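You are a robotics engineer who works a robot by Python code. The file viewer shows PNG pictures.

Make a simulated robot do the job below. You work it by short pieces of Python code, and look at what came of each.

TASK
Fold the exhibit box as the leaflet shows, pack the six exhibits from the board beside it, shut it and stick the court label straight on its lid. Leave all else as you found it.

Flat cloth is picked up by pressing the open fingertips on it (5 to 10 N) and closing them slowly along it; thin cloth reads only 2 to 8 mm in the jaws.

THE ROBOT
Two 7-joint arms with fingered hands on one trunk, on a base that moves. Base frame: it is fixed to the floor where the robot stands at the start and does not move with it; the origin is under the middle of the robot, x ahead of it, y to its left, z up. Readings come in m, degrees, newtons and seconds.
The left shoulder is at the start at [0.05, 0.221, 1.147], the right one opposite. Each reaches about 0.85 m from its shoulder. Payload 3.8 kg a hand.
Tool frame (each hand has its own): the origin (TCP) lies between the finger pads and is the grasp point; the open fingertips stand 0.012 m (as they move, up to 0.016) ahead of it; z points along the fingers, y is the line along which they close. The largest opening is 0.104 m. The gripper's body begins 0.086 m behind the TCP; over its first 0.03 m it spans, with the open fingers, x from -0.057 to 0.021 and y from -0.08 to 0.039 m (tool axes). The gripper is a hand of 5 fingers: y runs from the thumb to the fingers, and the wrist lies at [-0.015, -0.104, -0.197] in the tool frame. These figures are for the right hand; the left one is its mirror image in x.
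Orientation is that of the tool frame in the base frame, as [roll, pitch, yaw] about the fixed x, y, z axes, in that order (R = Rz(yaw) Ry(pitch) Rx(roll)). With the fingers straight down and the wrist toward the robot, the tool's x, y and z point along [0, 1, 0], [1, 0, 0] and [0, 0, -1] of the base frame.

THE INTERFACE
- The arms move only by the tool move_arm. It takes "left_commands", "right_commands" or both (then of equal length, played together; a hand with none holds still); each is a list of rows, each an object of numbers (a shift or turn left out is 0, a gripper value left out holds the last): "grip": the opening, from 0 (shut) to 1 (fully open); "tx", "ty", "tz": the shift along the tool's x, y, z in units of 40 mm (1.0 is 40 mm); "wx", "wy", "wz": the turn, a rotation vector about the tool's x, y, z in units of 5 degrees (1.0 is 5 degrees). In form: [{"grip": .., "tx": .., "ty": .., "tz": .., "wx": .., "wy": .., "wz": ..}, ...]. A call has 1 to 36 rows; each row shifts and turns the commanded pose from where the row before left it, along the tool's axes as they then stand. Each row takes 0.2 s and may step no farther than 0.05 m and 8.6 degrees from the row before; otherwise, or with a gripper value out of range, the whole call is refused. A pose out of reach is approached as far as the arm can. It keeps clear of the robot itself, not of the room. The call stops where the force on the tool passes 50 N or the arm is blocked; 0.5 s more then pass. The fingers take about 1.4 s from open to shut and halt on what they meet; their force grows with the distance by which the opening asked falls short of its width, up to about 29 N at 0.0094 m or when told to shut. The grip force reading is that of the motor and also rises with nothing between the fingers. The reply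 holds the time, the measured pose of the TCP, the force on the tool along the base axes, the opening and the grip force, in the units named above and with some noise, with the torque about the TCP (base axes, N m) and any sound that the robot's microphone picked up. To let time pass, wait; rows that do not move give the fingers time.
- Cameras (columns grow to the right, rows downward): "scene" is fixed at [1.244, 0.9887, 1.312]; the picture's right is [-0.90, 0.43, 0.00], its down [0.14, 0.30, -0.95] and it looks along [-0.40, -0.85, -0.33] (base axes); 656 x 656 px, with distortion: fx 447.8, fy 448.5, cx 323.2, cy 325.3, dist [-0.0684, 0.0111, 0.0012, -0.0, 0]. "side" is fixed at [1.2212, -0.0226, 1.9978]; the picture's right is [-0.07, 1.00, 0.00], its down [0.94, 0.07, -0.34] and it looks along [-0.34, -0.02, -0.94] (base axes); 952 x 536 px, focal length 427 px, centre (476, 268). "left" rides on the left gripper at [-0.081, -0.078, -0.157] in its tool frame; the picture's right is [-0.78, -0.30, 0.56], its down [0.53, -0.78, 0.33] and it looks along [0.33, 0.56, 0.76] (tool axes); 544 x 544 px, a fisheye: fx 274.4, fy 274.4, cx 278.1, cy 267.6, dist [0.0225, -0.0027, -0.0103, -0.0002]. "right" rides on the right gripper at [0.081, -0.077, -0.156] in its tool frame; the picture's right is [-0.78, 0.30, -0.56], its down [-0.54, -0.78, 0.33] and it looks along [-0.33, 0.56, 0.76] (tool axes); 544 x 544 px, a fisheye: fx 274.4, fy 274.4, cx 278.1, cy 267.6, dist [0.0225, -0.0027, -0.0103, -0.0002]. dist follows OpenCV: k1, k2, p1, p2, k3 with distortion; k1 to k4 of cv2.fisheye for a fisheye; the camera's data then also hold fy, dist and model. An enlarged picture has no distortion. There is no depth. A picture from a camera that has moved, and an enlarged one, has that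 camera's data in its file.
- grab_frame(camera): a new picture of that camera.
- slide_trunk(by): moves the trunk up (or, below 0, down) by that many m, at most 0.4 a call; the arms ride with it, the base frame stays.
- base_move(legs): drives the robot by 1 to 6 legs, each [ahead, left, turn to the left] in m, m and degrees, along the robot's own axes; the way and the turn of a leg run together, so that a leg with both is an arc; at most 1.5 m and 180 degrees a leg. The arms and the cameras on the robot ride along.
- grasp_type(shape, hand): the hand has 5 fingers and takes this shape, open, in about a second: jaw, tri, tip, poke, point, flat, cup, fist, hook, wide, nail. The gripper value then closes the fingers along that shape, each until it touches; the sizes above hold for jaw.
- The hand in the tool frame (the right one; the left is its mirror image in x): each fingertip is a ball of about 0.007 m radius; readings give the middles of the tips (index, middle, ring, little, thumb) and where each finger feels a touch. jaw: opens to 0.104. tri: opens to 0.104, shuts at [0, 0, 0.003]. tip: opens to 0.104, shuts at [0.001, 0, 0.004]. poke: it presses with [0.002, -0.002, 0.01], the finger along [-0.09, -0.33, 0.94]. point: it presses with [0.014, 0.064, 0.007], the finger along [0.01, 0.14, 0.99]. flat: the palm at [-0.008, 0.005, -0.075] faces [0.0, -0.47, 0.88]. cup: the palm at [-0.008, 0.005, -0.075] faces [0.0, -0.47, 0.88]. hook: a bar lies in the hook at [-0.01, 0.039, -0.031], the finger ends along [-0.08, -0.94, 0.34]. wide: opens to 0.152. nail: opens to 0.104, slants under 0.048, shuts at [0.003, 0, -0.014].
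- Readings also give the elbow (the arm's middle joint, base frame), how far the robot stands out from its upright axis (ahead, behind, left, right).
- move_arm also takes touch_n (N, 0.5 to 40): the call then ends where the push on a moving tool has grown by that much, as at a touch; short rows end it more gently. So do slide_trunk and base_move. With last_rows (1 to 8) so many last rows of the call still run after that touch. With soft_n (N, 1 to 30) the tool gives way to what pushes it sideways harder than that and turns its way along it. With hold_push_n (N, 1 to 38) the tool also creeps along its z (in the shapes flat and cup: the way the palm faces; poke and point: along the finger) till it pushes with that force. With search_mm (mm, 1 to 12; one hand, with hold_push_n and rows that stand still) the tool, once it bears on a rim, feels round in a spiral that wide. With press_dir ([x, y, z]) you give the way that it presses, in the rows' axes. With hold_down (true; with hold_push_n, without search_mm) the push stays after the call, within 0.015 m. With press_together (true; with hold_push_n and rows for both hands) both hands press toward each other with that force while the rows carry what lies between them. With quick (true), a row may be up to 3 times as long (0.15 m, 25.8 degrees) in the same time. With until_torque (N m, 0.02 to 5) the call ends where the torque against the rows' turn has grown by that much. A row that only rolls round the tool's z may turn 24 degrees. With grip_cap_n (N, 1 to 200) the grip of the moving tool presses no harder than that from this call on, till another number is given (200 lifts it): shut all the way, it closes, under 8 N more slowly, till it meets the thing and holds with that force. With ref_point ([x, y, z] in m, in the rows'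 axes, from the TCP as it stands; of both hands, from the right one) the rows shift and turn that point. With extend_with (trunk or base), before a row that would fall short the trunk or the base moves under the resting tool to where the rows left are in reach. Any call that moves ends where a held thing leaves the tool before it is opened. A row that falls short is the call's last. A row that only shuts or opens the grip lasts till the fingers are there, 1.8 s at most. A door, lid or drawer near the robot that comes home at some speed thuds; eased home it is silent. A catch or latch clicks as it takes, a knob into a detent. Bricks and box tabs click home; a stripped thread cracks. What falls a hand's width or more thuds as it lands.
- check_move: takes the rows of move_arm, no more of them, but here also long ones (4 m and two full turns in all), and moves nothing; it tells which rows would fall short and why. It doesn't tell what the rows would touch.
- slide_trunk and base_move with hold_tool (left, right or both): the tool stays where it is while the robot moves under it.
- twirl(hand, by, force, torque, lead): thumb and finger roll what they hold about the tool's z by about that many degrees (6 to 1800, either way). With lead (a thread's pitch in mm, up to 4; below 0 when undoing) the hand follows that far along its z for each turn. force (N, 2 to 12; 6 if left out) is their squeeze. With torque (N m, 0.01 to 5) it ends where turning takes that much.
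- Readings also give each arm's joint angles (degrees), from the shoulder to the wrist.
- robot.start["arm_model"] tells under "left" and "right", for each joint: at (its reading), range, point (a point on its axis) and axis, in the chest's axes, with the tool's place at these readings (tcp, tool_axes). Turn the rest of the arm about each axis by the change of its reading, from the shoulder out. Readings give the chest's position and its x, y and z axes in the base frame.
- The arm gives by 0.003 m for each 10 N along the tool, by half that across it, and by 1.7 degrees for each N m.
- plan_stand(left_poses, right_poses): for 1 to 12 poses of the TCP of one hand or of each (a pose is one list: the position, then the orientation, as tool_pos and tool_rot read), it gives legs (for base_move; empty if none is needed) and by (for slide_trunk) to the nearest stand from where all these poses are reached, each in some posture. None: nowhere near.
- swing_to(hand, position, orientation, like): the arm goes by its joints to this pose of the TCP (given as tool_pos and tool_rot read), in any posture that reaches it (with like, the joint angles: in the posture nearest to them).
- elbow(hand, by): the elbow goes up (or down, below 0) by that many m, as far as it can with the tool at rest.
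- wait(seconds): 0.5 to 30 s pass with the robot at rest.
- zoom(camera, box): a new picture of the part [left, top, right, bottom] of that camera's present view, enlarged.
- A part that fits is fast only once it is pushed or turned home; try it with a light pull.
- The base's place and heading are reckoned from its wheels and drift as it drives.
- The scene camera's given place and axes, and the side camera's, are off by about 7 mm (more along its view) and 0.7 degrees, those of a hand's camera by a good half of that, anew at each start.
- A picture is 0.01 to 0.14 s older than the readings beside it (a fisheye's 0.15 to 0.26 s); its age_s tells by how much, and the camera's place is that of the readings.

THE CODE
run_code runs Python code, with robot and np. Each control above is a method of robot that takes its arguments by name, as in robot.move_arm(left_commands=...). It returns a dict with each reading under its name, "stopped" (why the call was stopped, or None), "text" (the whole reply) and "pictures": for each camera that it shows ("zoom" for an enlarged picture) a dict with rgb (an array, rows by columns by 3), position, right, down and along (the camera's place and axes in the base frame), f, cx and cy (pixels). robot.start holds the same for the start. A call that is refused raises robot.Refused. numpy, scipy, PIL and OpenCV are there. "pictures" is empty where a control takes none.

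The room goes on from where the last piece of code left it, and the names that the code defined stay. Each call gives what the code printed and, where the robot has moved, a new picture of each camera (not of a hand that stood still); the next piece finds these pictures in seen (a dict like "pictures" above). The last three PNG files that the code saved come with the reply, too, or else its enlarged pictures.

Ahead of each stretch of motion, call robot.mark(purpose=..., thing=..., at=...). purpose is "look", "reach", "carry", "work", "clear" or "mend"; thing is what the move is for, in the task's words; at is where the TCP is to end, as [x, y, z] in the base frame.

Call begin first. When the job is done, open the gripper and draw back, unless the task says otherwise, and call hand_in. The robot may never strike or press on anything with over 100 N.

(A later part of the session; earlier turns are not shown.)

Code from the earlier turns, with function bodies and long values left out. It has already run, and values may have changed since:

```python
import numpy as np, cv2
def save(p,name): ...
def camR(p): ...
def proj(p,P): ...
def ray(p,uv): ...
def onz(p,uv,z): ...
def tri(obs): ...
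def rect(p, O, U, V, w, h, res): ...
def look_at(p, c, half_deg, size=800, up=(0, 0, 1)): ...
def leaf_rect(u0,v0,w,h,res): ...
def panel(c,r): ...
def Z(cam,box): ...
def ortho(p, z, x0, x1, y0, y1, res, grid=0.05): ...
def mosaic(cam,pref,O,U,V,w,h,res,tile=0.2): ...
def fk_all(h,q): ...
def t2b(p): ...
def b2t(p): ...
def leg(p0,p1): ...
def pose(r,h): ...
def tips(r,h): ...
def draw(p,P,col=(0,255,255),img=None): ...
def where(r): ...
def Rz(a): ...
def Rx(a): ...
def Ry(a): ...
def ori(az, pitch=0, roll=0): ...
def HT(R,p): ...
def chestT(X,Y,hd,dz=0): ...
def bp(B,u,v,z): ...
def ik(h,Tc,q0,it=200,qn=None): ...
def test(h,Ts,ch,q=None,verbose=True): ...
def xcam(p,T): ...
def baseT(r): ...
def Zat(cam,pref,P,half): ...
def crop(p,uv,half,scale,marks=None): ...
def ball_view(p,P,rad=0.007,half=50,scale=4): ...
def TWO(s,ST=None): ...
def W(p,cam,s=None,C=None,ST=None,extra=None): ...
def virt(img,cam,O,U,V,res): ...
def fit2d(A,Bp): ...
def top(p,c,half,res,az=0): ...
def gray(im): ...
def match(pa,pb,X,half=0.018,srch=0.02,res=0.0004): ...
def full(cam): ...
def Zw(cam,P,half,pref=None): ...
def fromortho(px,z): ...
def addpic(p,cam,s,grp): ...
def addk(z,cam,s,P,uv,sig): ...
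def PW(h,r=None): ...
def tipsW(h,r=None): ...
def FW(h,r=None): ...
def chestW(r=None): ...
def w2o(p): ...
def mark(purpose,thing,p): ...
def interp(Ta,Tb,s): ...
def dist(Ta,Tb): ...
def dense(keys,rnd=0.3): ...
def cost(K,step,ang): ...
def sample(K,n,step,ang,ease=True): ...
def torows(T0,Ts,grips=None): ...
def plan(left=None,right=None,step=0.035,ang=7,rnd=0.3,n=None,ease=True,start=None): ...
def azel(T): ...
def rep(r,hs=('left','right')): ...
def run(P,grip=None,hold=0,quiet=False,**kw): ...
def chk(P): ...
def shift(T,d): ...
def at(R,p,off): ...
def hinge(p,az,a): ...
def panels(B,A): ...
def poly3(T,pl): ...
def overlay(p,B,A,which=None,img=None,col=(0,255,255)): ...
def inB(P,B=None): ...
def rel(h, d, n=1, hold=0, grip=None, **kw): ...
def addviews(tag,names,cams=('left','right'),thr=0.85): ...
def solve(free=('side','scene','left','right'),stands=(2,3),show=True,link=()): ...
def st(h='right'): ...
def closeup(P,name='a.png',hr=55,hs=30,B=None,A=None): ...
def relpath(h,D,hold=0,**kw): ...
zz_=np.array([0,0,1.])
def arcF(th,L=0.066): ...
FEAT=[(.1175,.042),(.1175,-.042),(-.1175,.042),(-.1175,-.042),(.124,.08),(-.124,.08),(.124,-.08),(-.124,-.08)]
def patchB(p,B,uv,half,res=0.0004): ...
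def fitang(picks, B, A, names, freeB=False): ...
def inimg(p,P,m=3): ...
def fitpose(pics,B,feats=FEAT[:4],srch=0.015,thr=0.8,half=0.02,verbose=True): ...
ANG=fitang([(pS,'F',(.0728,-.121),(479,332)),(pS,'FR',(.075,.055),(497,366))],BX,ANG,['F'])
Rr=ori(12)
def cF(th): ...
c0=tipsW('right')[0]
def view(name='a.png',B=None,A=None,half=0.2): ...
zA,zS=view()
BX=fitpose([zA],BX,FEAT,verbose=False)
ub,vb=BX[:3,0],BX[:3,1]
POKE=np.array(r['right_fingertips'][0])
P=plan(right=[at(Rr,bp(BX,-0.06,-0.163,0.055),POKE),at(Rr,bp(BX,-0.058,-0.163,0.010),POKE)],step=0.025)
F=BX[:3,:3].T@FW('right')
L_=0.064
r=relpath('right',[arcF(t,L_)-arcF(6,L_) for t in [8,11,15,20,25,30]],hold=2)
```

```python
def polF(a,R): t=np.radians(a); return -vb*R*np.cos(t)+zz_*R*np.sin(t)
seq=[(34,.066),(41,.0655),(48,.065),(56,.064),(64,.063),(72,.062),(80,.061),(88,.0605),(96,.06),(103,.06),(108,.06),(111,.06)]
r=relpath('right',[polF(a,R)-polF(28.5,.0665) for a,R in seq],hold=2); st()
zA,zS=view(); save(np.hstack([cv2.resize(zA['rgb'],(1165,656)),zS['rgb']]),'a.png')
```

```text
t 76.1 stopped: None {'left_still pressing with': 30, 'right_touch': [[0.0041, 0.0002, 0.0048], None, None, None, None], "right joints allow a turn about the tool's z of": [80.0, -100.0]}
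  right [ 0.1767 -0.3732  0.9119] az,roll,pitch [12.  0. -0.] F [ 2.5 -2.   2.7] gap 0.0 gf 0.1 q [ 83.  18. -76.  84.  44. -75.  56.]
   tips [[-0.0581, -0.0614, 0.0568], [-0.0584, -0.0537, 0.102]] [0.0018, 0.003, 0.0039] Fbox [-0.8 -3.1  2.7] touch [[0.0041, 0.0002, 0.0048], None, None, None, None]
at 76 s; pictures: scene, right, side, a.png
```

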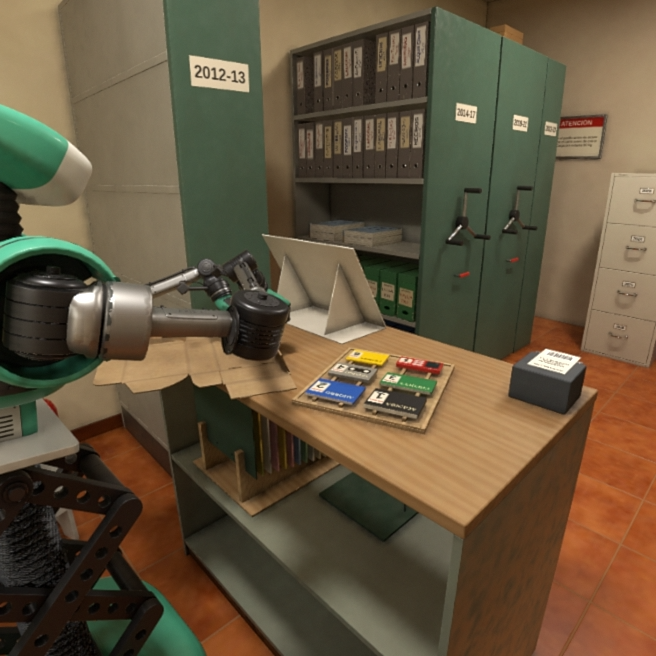

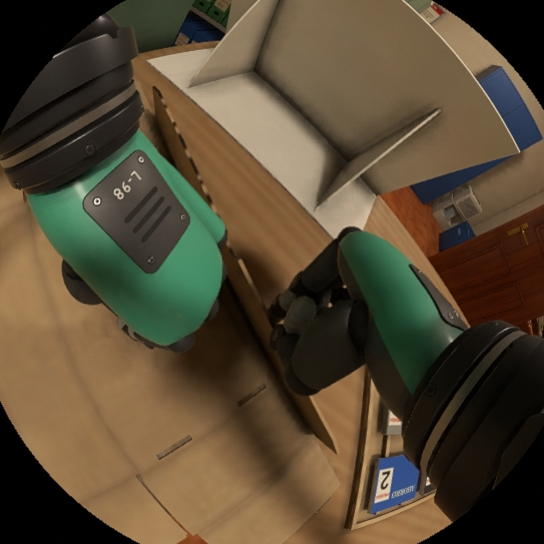

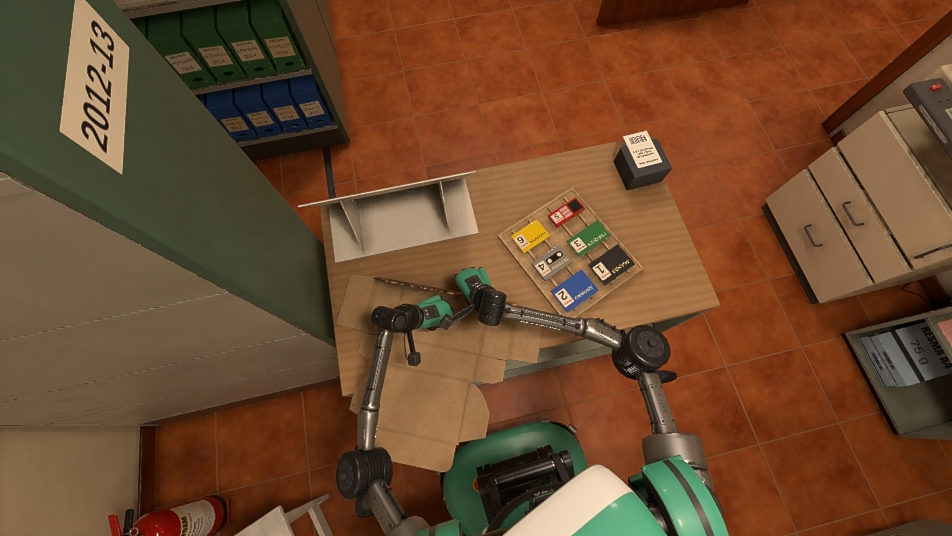

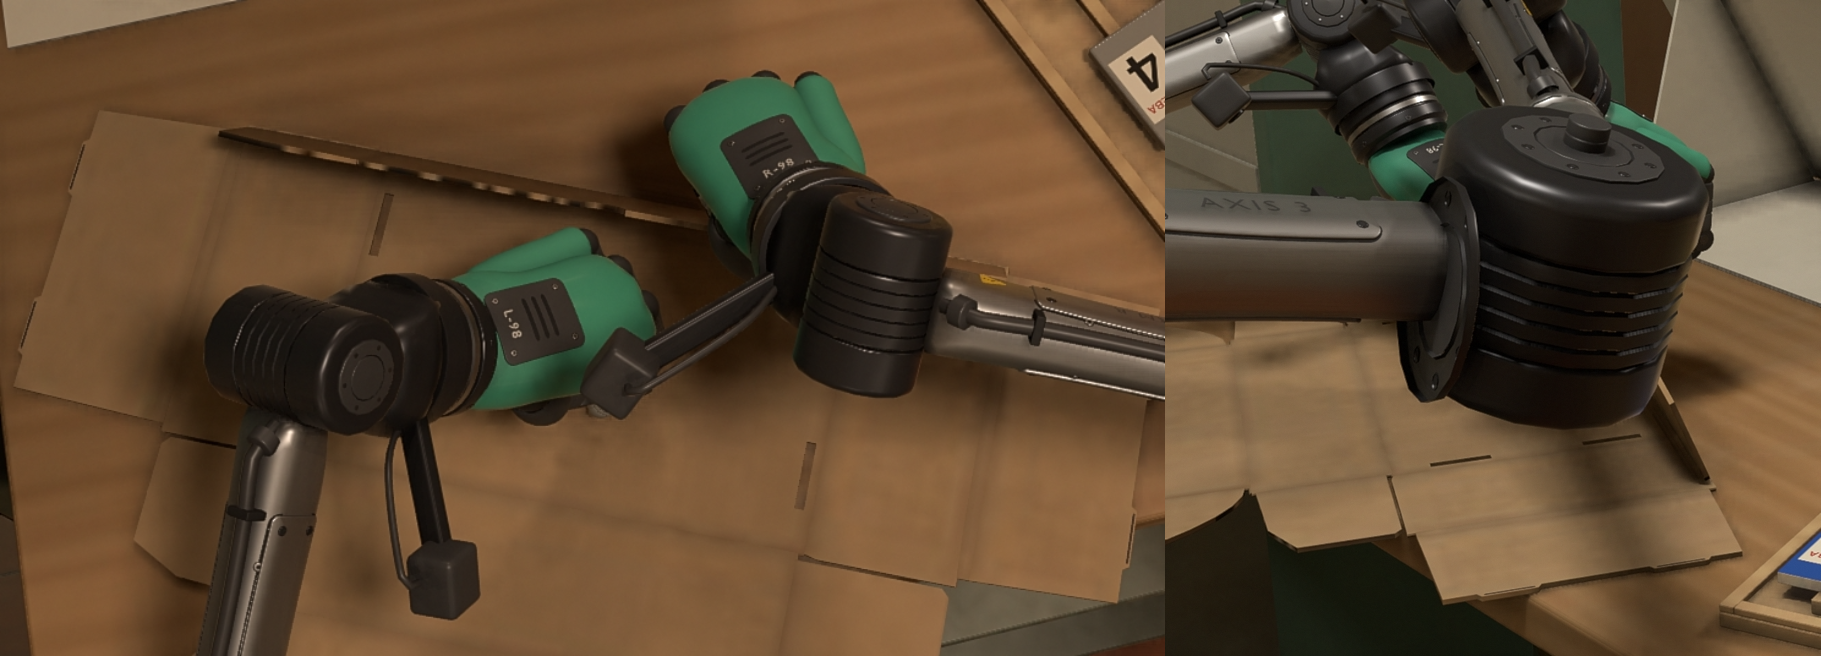

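```python
BX=fitpose([zA],BX,FEAT,verbose=False); ANG['F']=112
k=536/656
ANG=fitang([(zA,'FL',(.075,-.055),(219*k,136*k)),(zS,'FR',(.075,.055),(1669-1165,402))],BX,ANG,['F'])
im1=overlay(zA,BX,ANG,['F','FL','FR'])
r=relpath('right',[polF(a,.06)-polF(111,.06) for a in [103,92,82,74]],hold=2); st()
zA,zS=view(); save(np.vstack([im1,zA['rgb']]),'a.png'); save(zS,'b.png')
```

```text
pose [ 0.1472 -0.2927  0.8512] az 65.76 res 0.0003 3
{'F': 114.0} res mm [1.2 1. ] 
t 77.5 stopped: None {'left_still pressing with': 30, 'right_touch': [[0.0072, 0.0014, -0.0124], None, None, None, None], "right joints allow a turn about the tool's z of": [70.0, -80.0]}
  right [ 0.2088 -0.3875  0.9108] az,roll,pitch [12.1  0.2 -0.2] F [1.1 0.2 0.1] gap 0.0 gf 0.0 q [ 83.  17. -75.  76.  46. -72.  50.]
   tips [[-0.058, -0.0953, 0.0555], [-0.0583, -0.0889, 0.1009]] [0.0024, 0.0021, 0.0041] Fbox [ 0.6 -0.9  0.1] touch [[0.0072, 0.0014, -0.0124], None, None, None, None]
at 78 s; pictures: scene, right, side, a.png, b.png
```

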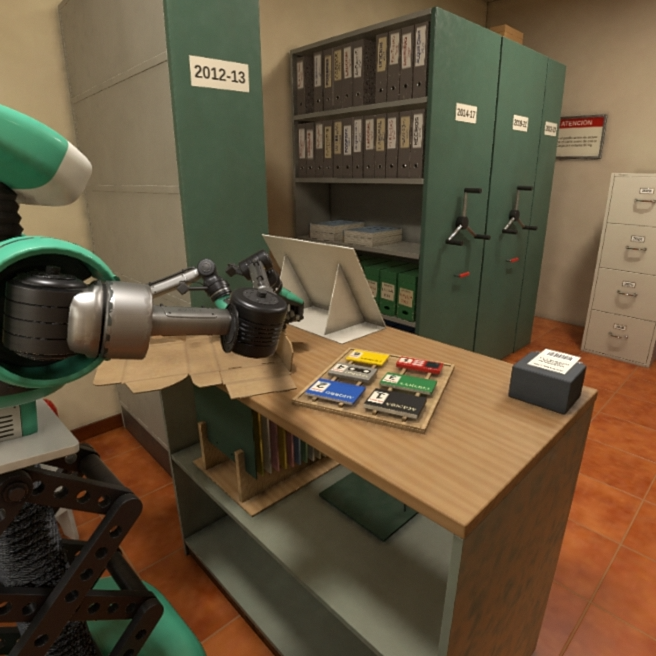

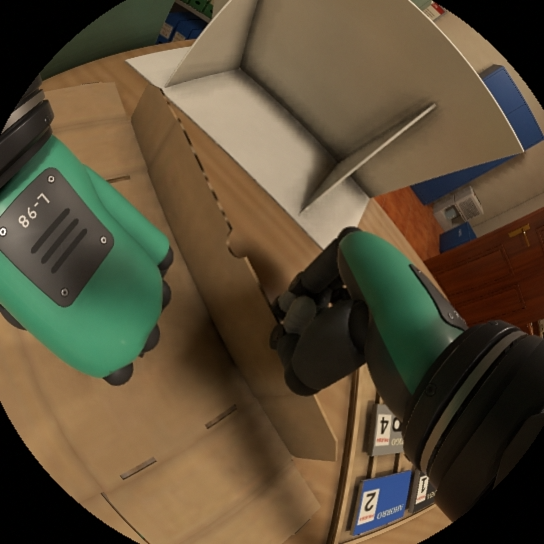

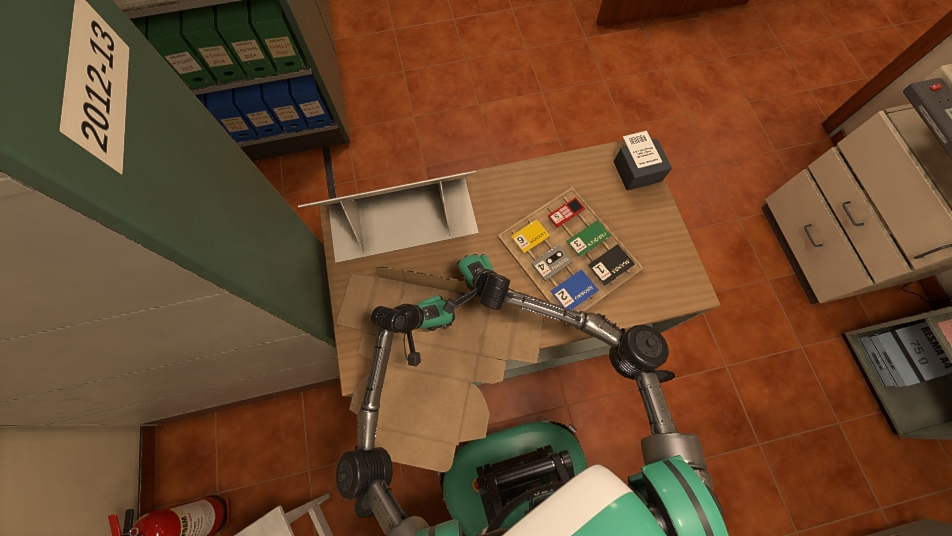

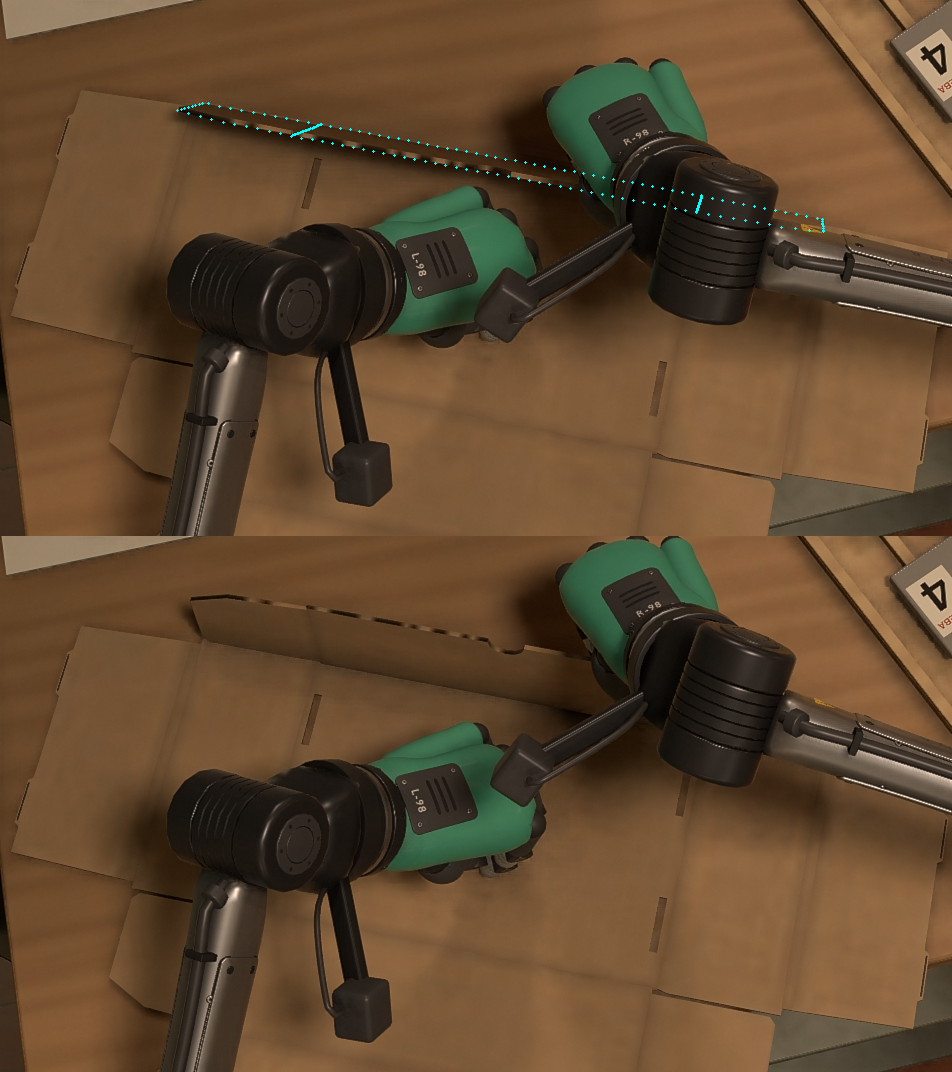

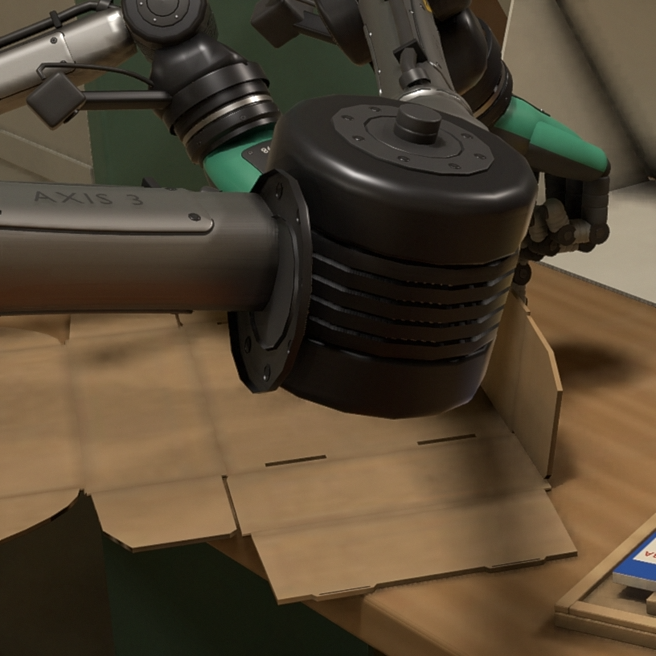

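```python
ANG=fitang([(zA,'FL',(.075,-.055),(191,601-536)),(zS,'FR',(.075,.055),(556,391))],BX,ANG,['F'])
r=relpath('right',[polF(a,.06)-polF(74,.06) for a in [67,62]],hold=3); st()
zA,zS=view(); A2=dict(ANG,F=80)
save(overlay(zA,BX,A2,['F','FL','FR']),'a.png'); save(overlay(zS,BX,A2,['FR']),'b.png')
```

```text
{'F': 84.0} res mm [1.7 1.1] 
t 78.8 stopped: None {'left_still pressing with': 30, "right joints allow a turn about the tool's z of": [70.0, -80.0]}
  right [ 0.2179 -0.3917  0.9079] az,roll,pitch [12.1  0.2 -0.2] F [-0.4 -0.5  0.2] gap 0.0 gf 0.1 q [ 84.  17. -76.  74.  47. -70.  49.]
   tips [[-0.0587, -0.1046, 0.053], [-0.0584, -0.099, 0.098]] [0.0024, 0.0011, 0.0037] Fbox [-0.6  0.2  0.2] touch None
at 79 s; pictures: scene, right, side, a.png, b.png
```

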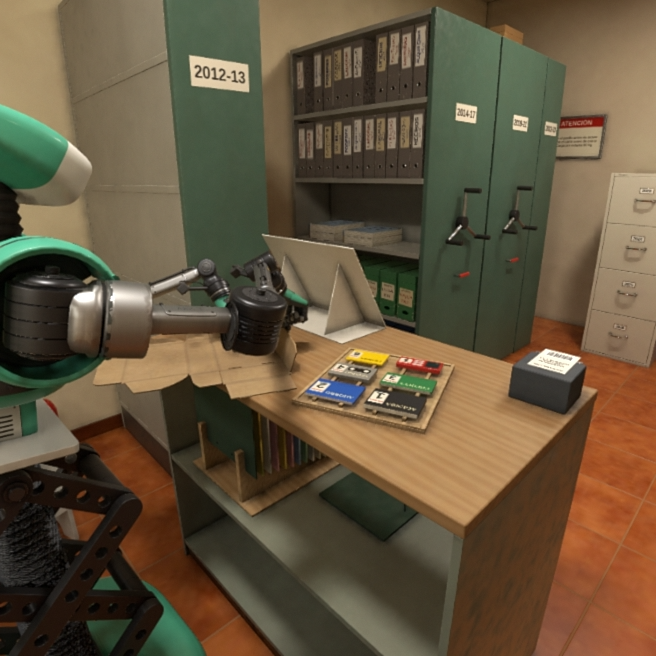

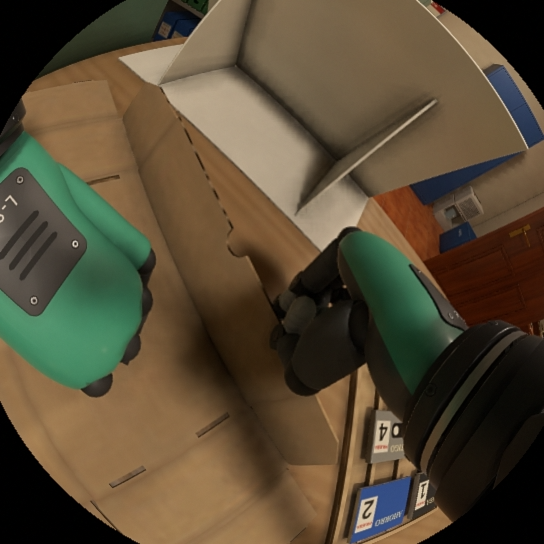

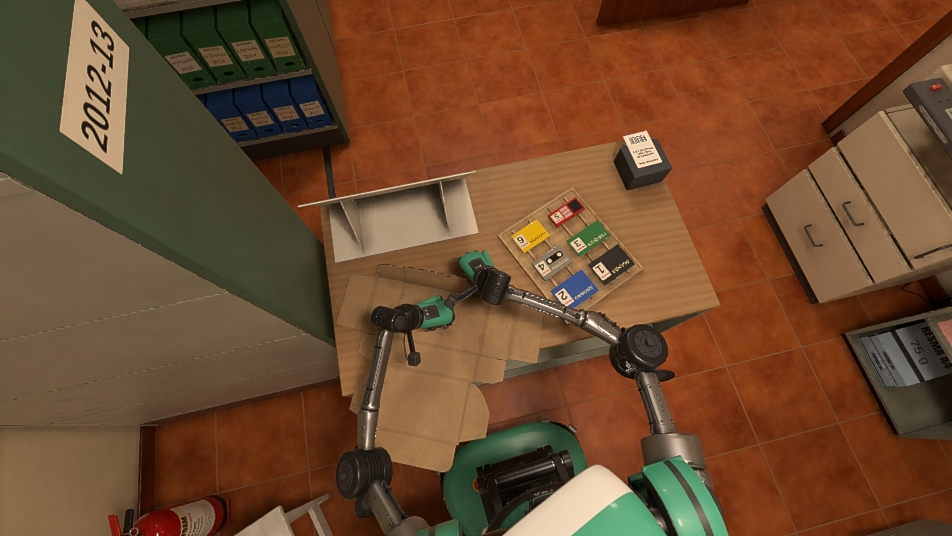

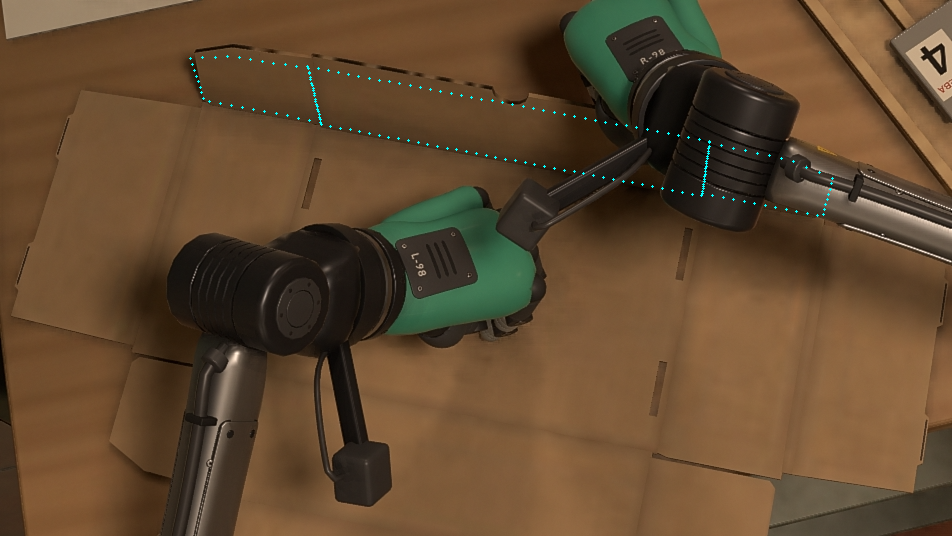

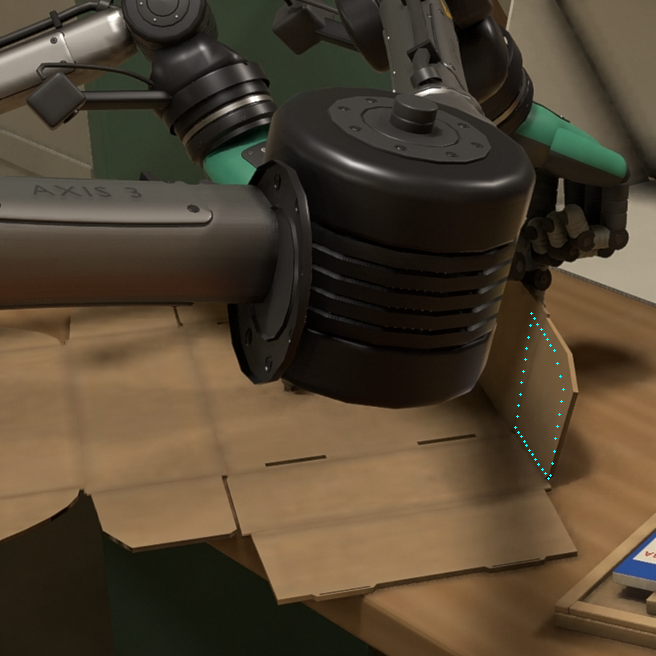

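```python
ANG=fitang([(zA,'FL',(.075,-.055),(196,53)),(zS,'FR',(.075,.055),(572,393))],BX,ANG,['F'])
r=relpath('right',[polF(a,.06)-polF(62,.06) for a in [55,49]],hold=3); st()
zA,zS=view()
save(overlay(zA,BX,ANG,['F','FL','FR']),'a.png'); save(overlay(zS,BX,ANG,['FR']),'b.png')
```

```text
{'F': 74.6} res mm [2.  1.7] 
t 79.9 stopped: None {'left_still pressing with': 30, 'right_touch': [None, None, None, None, [0.0002, -0.0178, -0.0187]], "right joints allow a turn about the tool's z of": [60.0, -70.0]}
  right [ 0.2289 -0.3954  0.9007] az,roll,pitch [12.1  0.2 -0.2] F [-0.2  0.1 -0.1] gap 0.0 gf 0.0 q [ 84.  16. -76.  70.  48. -68.  47.]
   tips [[-0.0581, -0.1159, 0.0466], [-0.0573, -0.1105, 0.0908]] [0.0021, 0.0006, 0.0029] Fbox [ 0.1  0.2 -0.1] touch [None, None, None, None, [0.0002, -0.0178, -0.0187]]
at 80 s; pictures: scene, right, side, a.png, b.png
```

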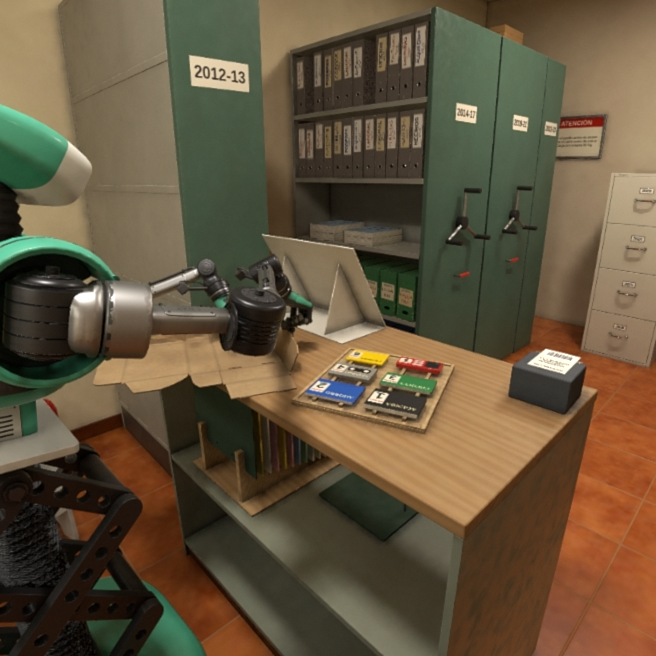

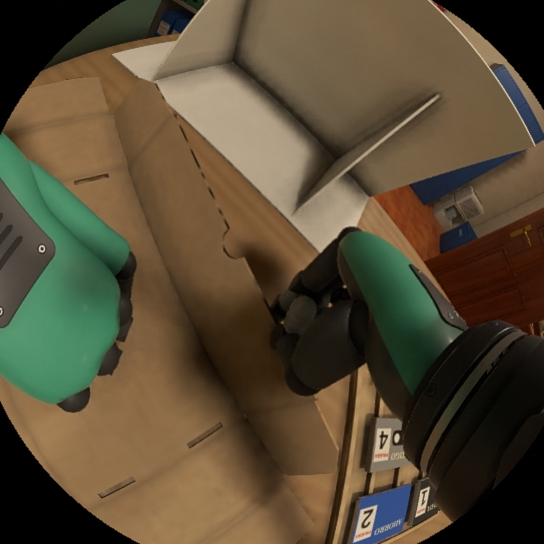

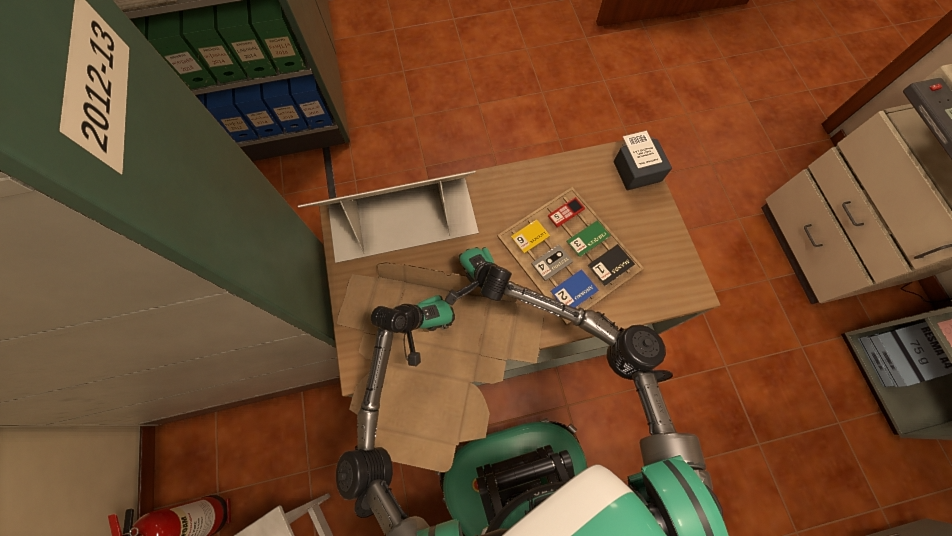

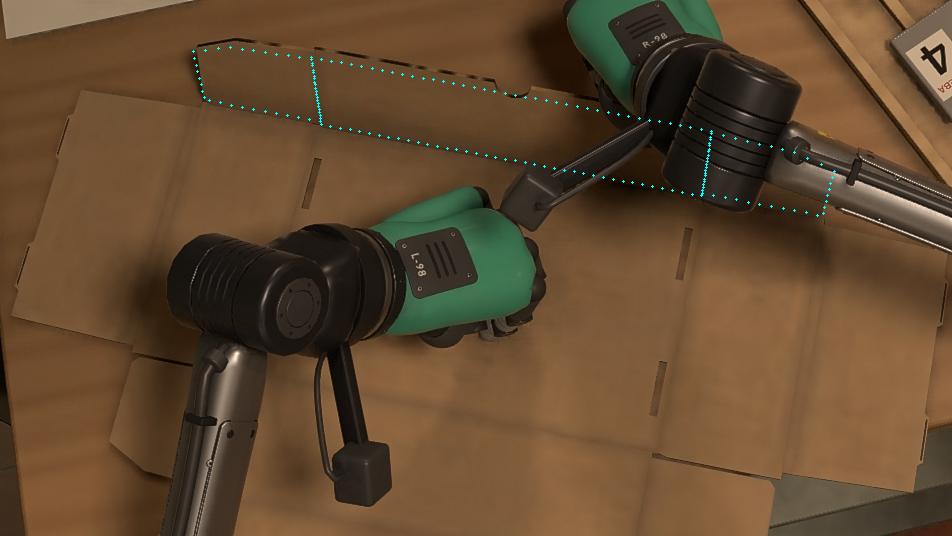

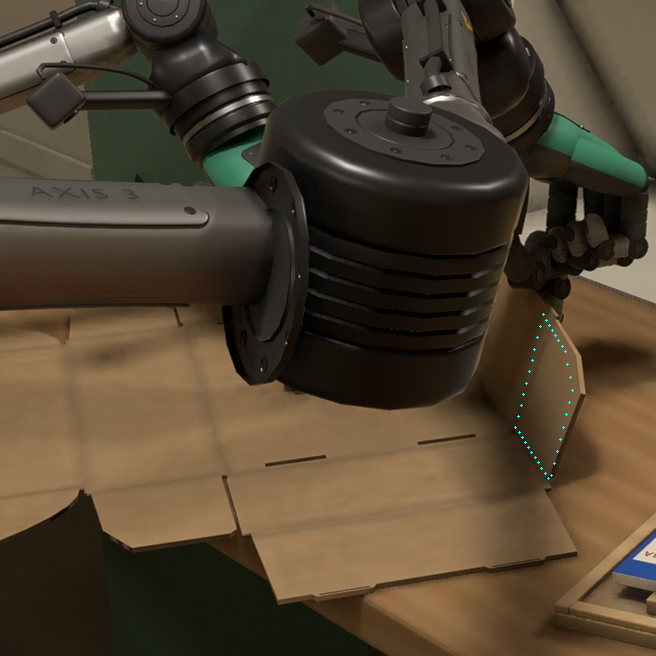

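```python
mark('work','exhibit box front wall',bp(BX,-0.058,-0.04,0.045))
r=relpath('right',[polF(a,.06)-polF(49,.06) for a in [58,66]])
r=relpath('left',[zz_*0.008,zz_*0.014+vb*0.015,zz_*0.010+vb*0.03,zz_*0.006+vb*0.032])
r=rel('left',[0,0,0],n=4,hold_push_n=20,hold_down=True); st('left')
r=relpath('right',[polF(a,R)-polF(66,.06) for a,R in [(76,.06),(88,.06),(100,.06),(111,.06),(120,.06),(127,.06),(131,.06)]],hold=3); st()
zA,zS=view(); BX=fitpose([zA],BX,FEAT,verbose=False); A2=dict(ANG,F=134)
save(overlay(zA,BX,A2,['F','FL','FR']),'a.png'); save(overlay(zS,BX,A2,['FR']),'b.png')
```

```text
t 80.8 stopped: None {'left_still pressing with': 30, 'right_touch': [[0.0055, 0.0033, -0.0149], None, None, None, None], "right joints allow a turn about the tool's z of": [70.0, -80.0]}
  right [ 0.2157 -0.3906  0.9093] az,roll,pitch [12.   0.2 -0.2] F [ 0.6 -0.1 -0.4] gap 0.0 gf 0.1 q [ 84.  17. -76.  74.  47. -70.  49.]
t 82.1 stopped: None {"left joints allow a turn about the tool's z of": [130.0, -130.0]}
  left [ 0.0948 -0.2762  0.8645] az,roll,pitch [-79.6   0.7   0.5] F [ 6.8 -3.1 20.2] gap 0.0 gf 29.1 q [ 50.  34. -35.  90.  79. -84. -50.]
t 83.0 stopped: None {'left_still pressing with': 20, "left joints allow a turn about the tool's z of": [130.0, -130.0]}
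  left [ 0.0951 -0.2762  0.8645] az,roll,pitch [-79.6   0.7   0.5] F [ 7.1 -2.7 20.9] gap 0.0 gf 29.2 q [ 50.  34. -35.  90.  79. -84. -50.]
   tips [[-0.0106, 0.0587, 0.0103], [-0.0067, 0.0509, 0.0133]] [-0.0061, 0.0009, 0.0029] Fbox [ 0.4 -7.6 20.9] touch None
t 85.3 stopped: None {'left_still pressing with': 20, 'right_touch': [[0.0039, -0.0022, 0.0062], None, None, None, None], "right joints allow a turn about the tool's z of": [90.0, -100.0]}
  right [ 0.1607 -0.3635  0.901 ] az,roll,pitch [12.   0.2 -0.1] F [ 2.5 -0.4  4.2] gap 0.0 gf 0.2 q [ 81.  18. -77.  87.  42. -76.  59.]
   tips [[-0.0572, -0.0421, 0.047], [-0.0562, -0.0352, 0.0911]] [0.0011, 0.0016, 0.0028] Fbox [ 0.7 -2.4  4.2] touch [[0.0039, -0.0022, 0.0062], None, None, None, None]
pose [ 0.1397 -0.2895  0.8512] az 65.76 res 0.0 2
at 85 s; pictures: scene, right, left, side, a.png, b.png
```

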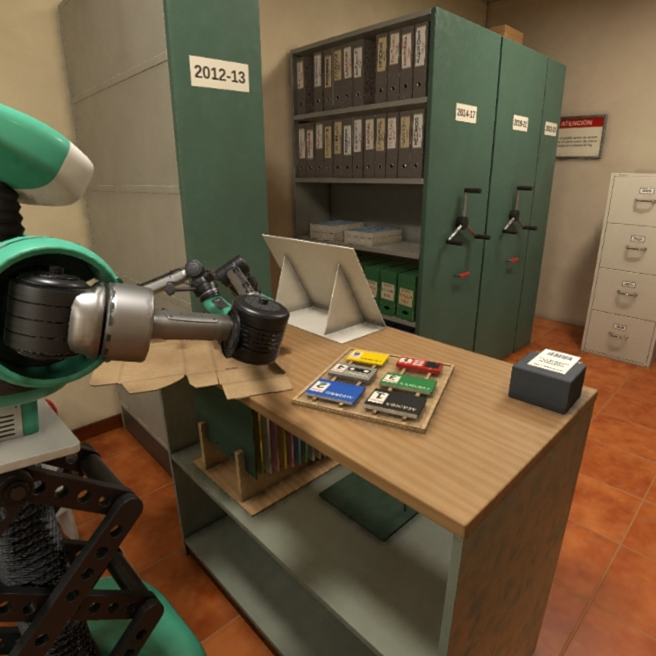

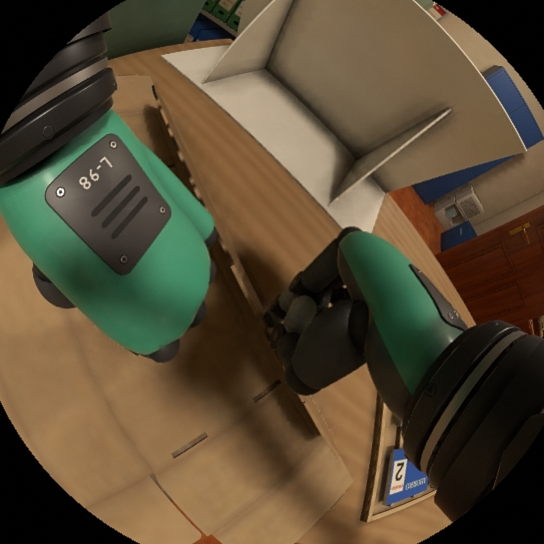

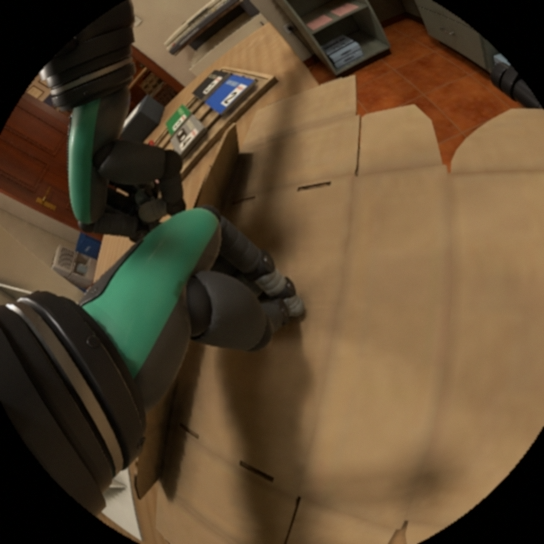

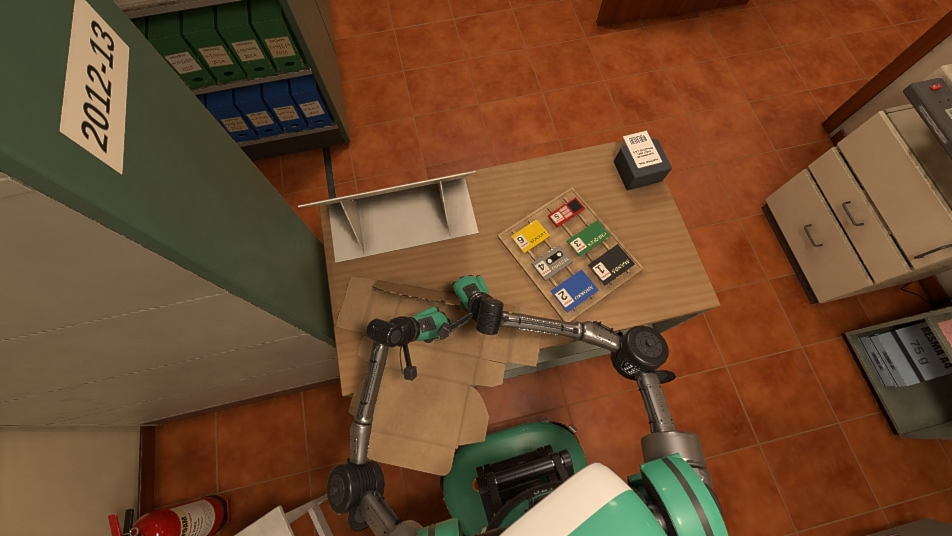

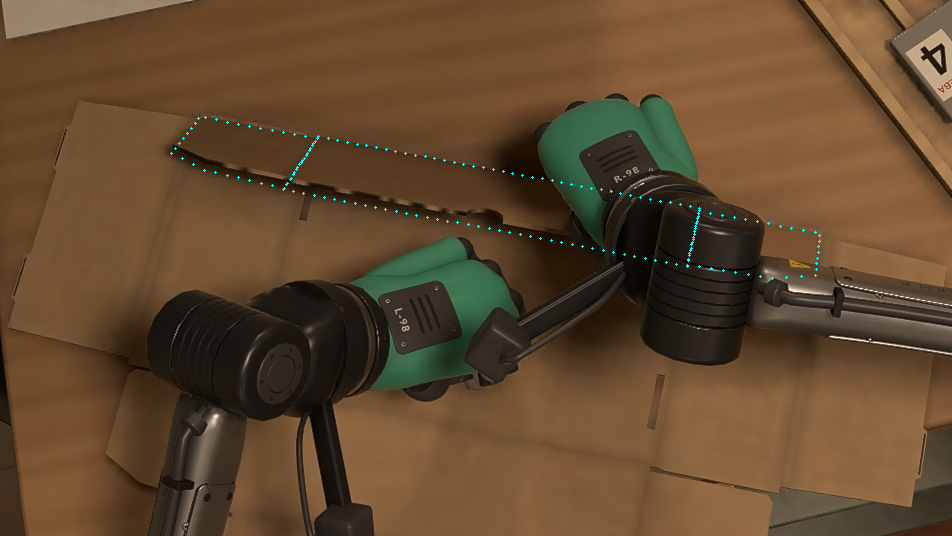

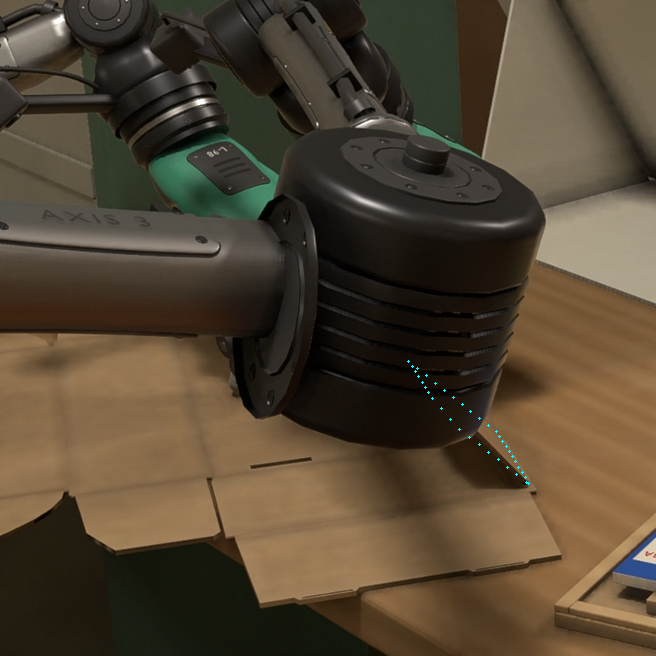

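```python
ub,vb=BX[:3,0],BX[:3,1]
ANG=fitang([(zA,'FL',(.075,-.055),(175,150))],BX,A2,['F'])
r=relpath('right',[polF(a,.06)-polF(128,.06) for a in [131,133.5]],hold=2); st()
zA=view()[0]; im1=overlay(zA,BX,dict(ANG,F=134),['F','FL','FR'])
# back off over the top, outward
c0=tipsW('right')[0]
r=relpath('right',[bp(BX,-0.058,v,z)-c0 for v,z in [(-0.048,.053),(-0.06,.059),(-0.075,.063),(-0.09,.065),(-0.102,.067),(-0.108,.068)]],hold=2); st()
zA,zS=view(); A2=dict(ANG,F=90)
save(np.vstack([im1,overlay(zA,BX,A2,['F','FL','FR'])]),'a.png'); save(overlay(zS,BX,A2,['FR']),'b.png')
```

```text
{'F': 131.9} res mm [2.4] 
t 86.2 stopped: None {'left_still pressing with': 20, 'right_touch': [[0.0045, -0.0007, 0.0072], None, None, None, None], "right joints allow a turn about the tool's z of": [90.0, -100.0]}
  right [ 0.1558 -0.3614  0.8982] az,roll,pitch [12.   0.2  0. ] F [ 3.1 -1.7  5.4] gap 0.0 gf 0.1 q [ 81.  18. -77.  87.  42. -76.  60.]
   tips [[-0.0574, -0.0436, 0.0441], [-0.0561, -0.038, 0.0883]] [0.0016, 0.0004, 0.0029] Fbox [-0.3 -3.5  5.4] touch [[0.0045, -0.0007, 0.0072], None, None, None, None]
t 88.6 stopped: None {'left_still pressing with': 20, "right joints allow a turn about the tool's z of": [70.0, -80.0]}
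  right [ 0.2116 -0.3889  0.9196] az,roll,pitch [12.1  0.2 -0.3] F [ 0.3 -0.3 -0.3] gap 0.0 gf 0.1 q [ 84.  17. -75.  76.  47. -72.  50.]
   tips [[-0.0597, -0.1029, 0.0664], [-0.0582, -0.1003, 0.1097]] [0.0032, -0.002, 0.002] Fbox [-0.1 -0.4 -0.3] touch None
at 89 s; pictures: scene, right, side, a.png, b.png
```

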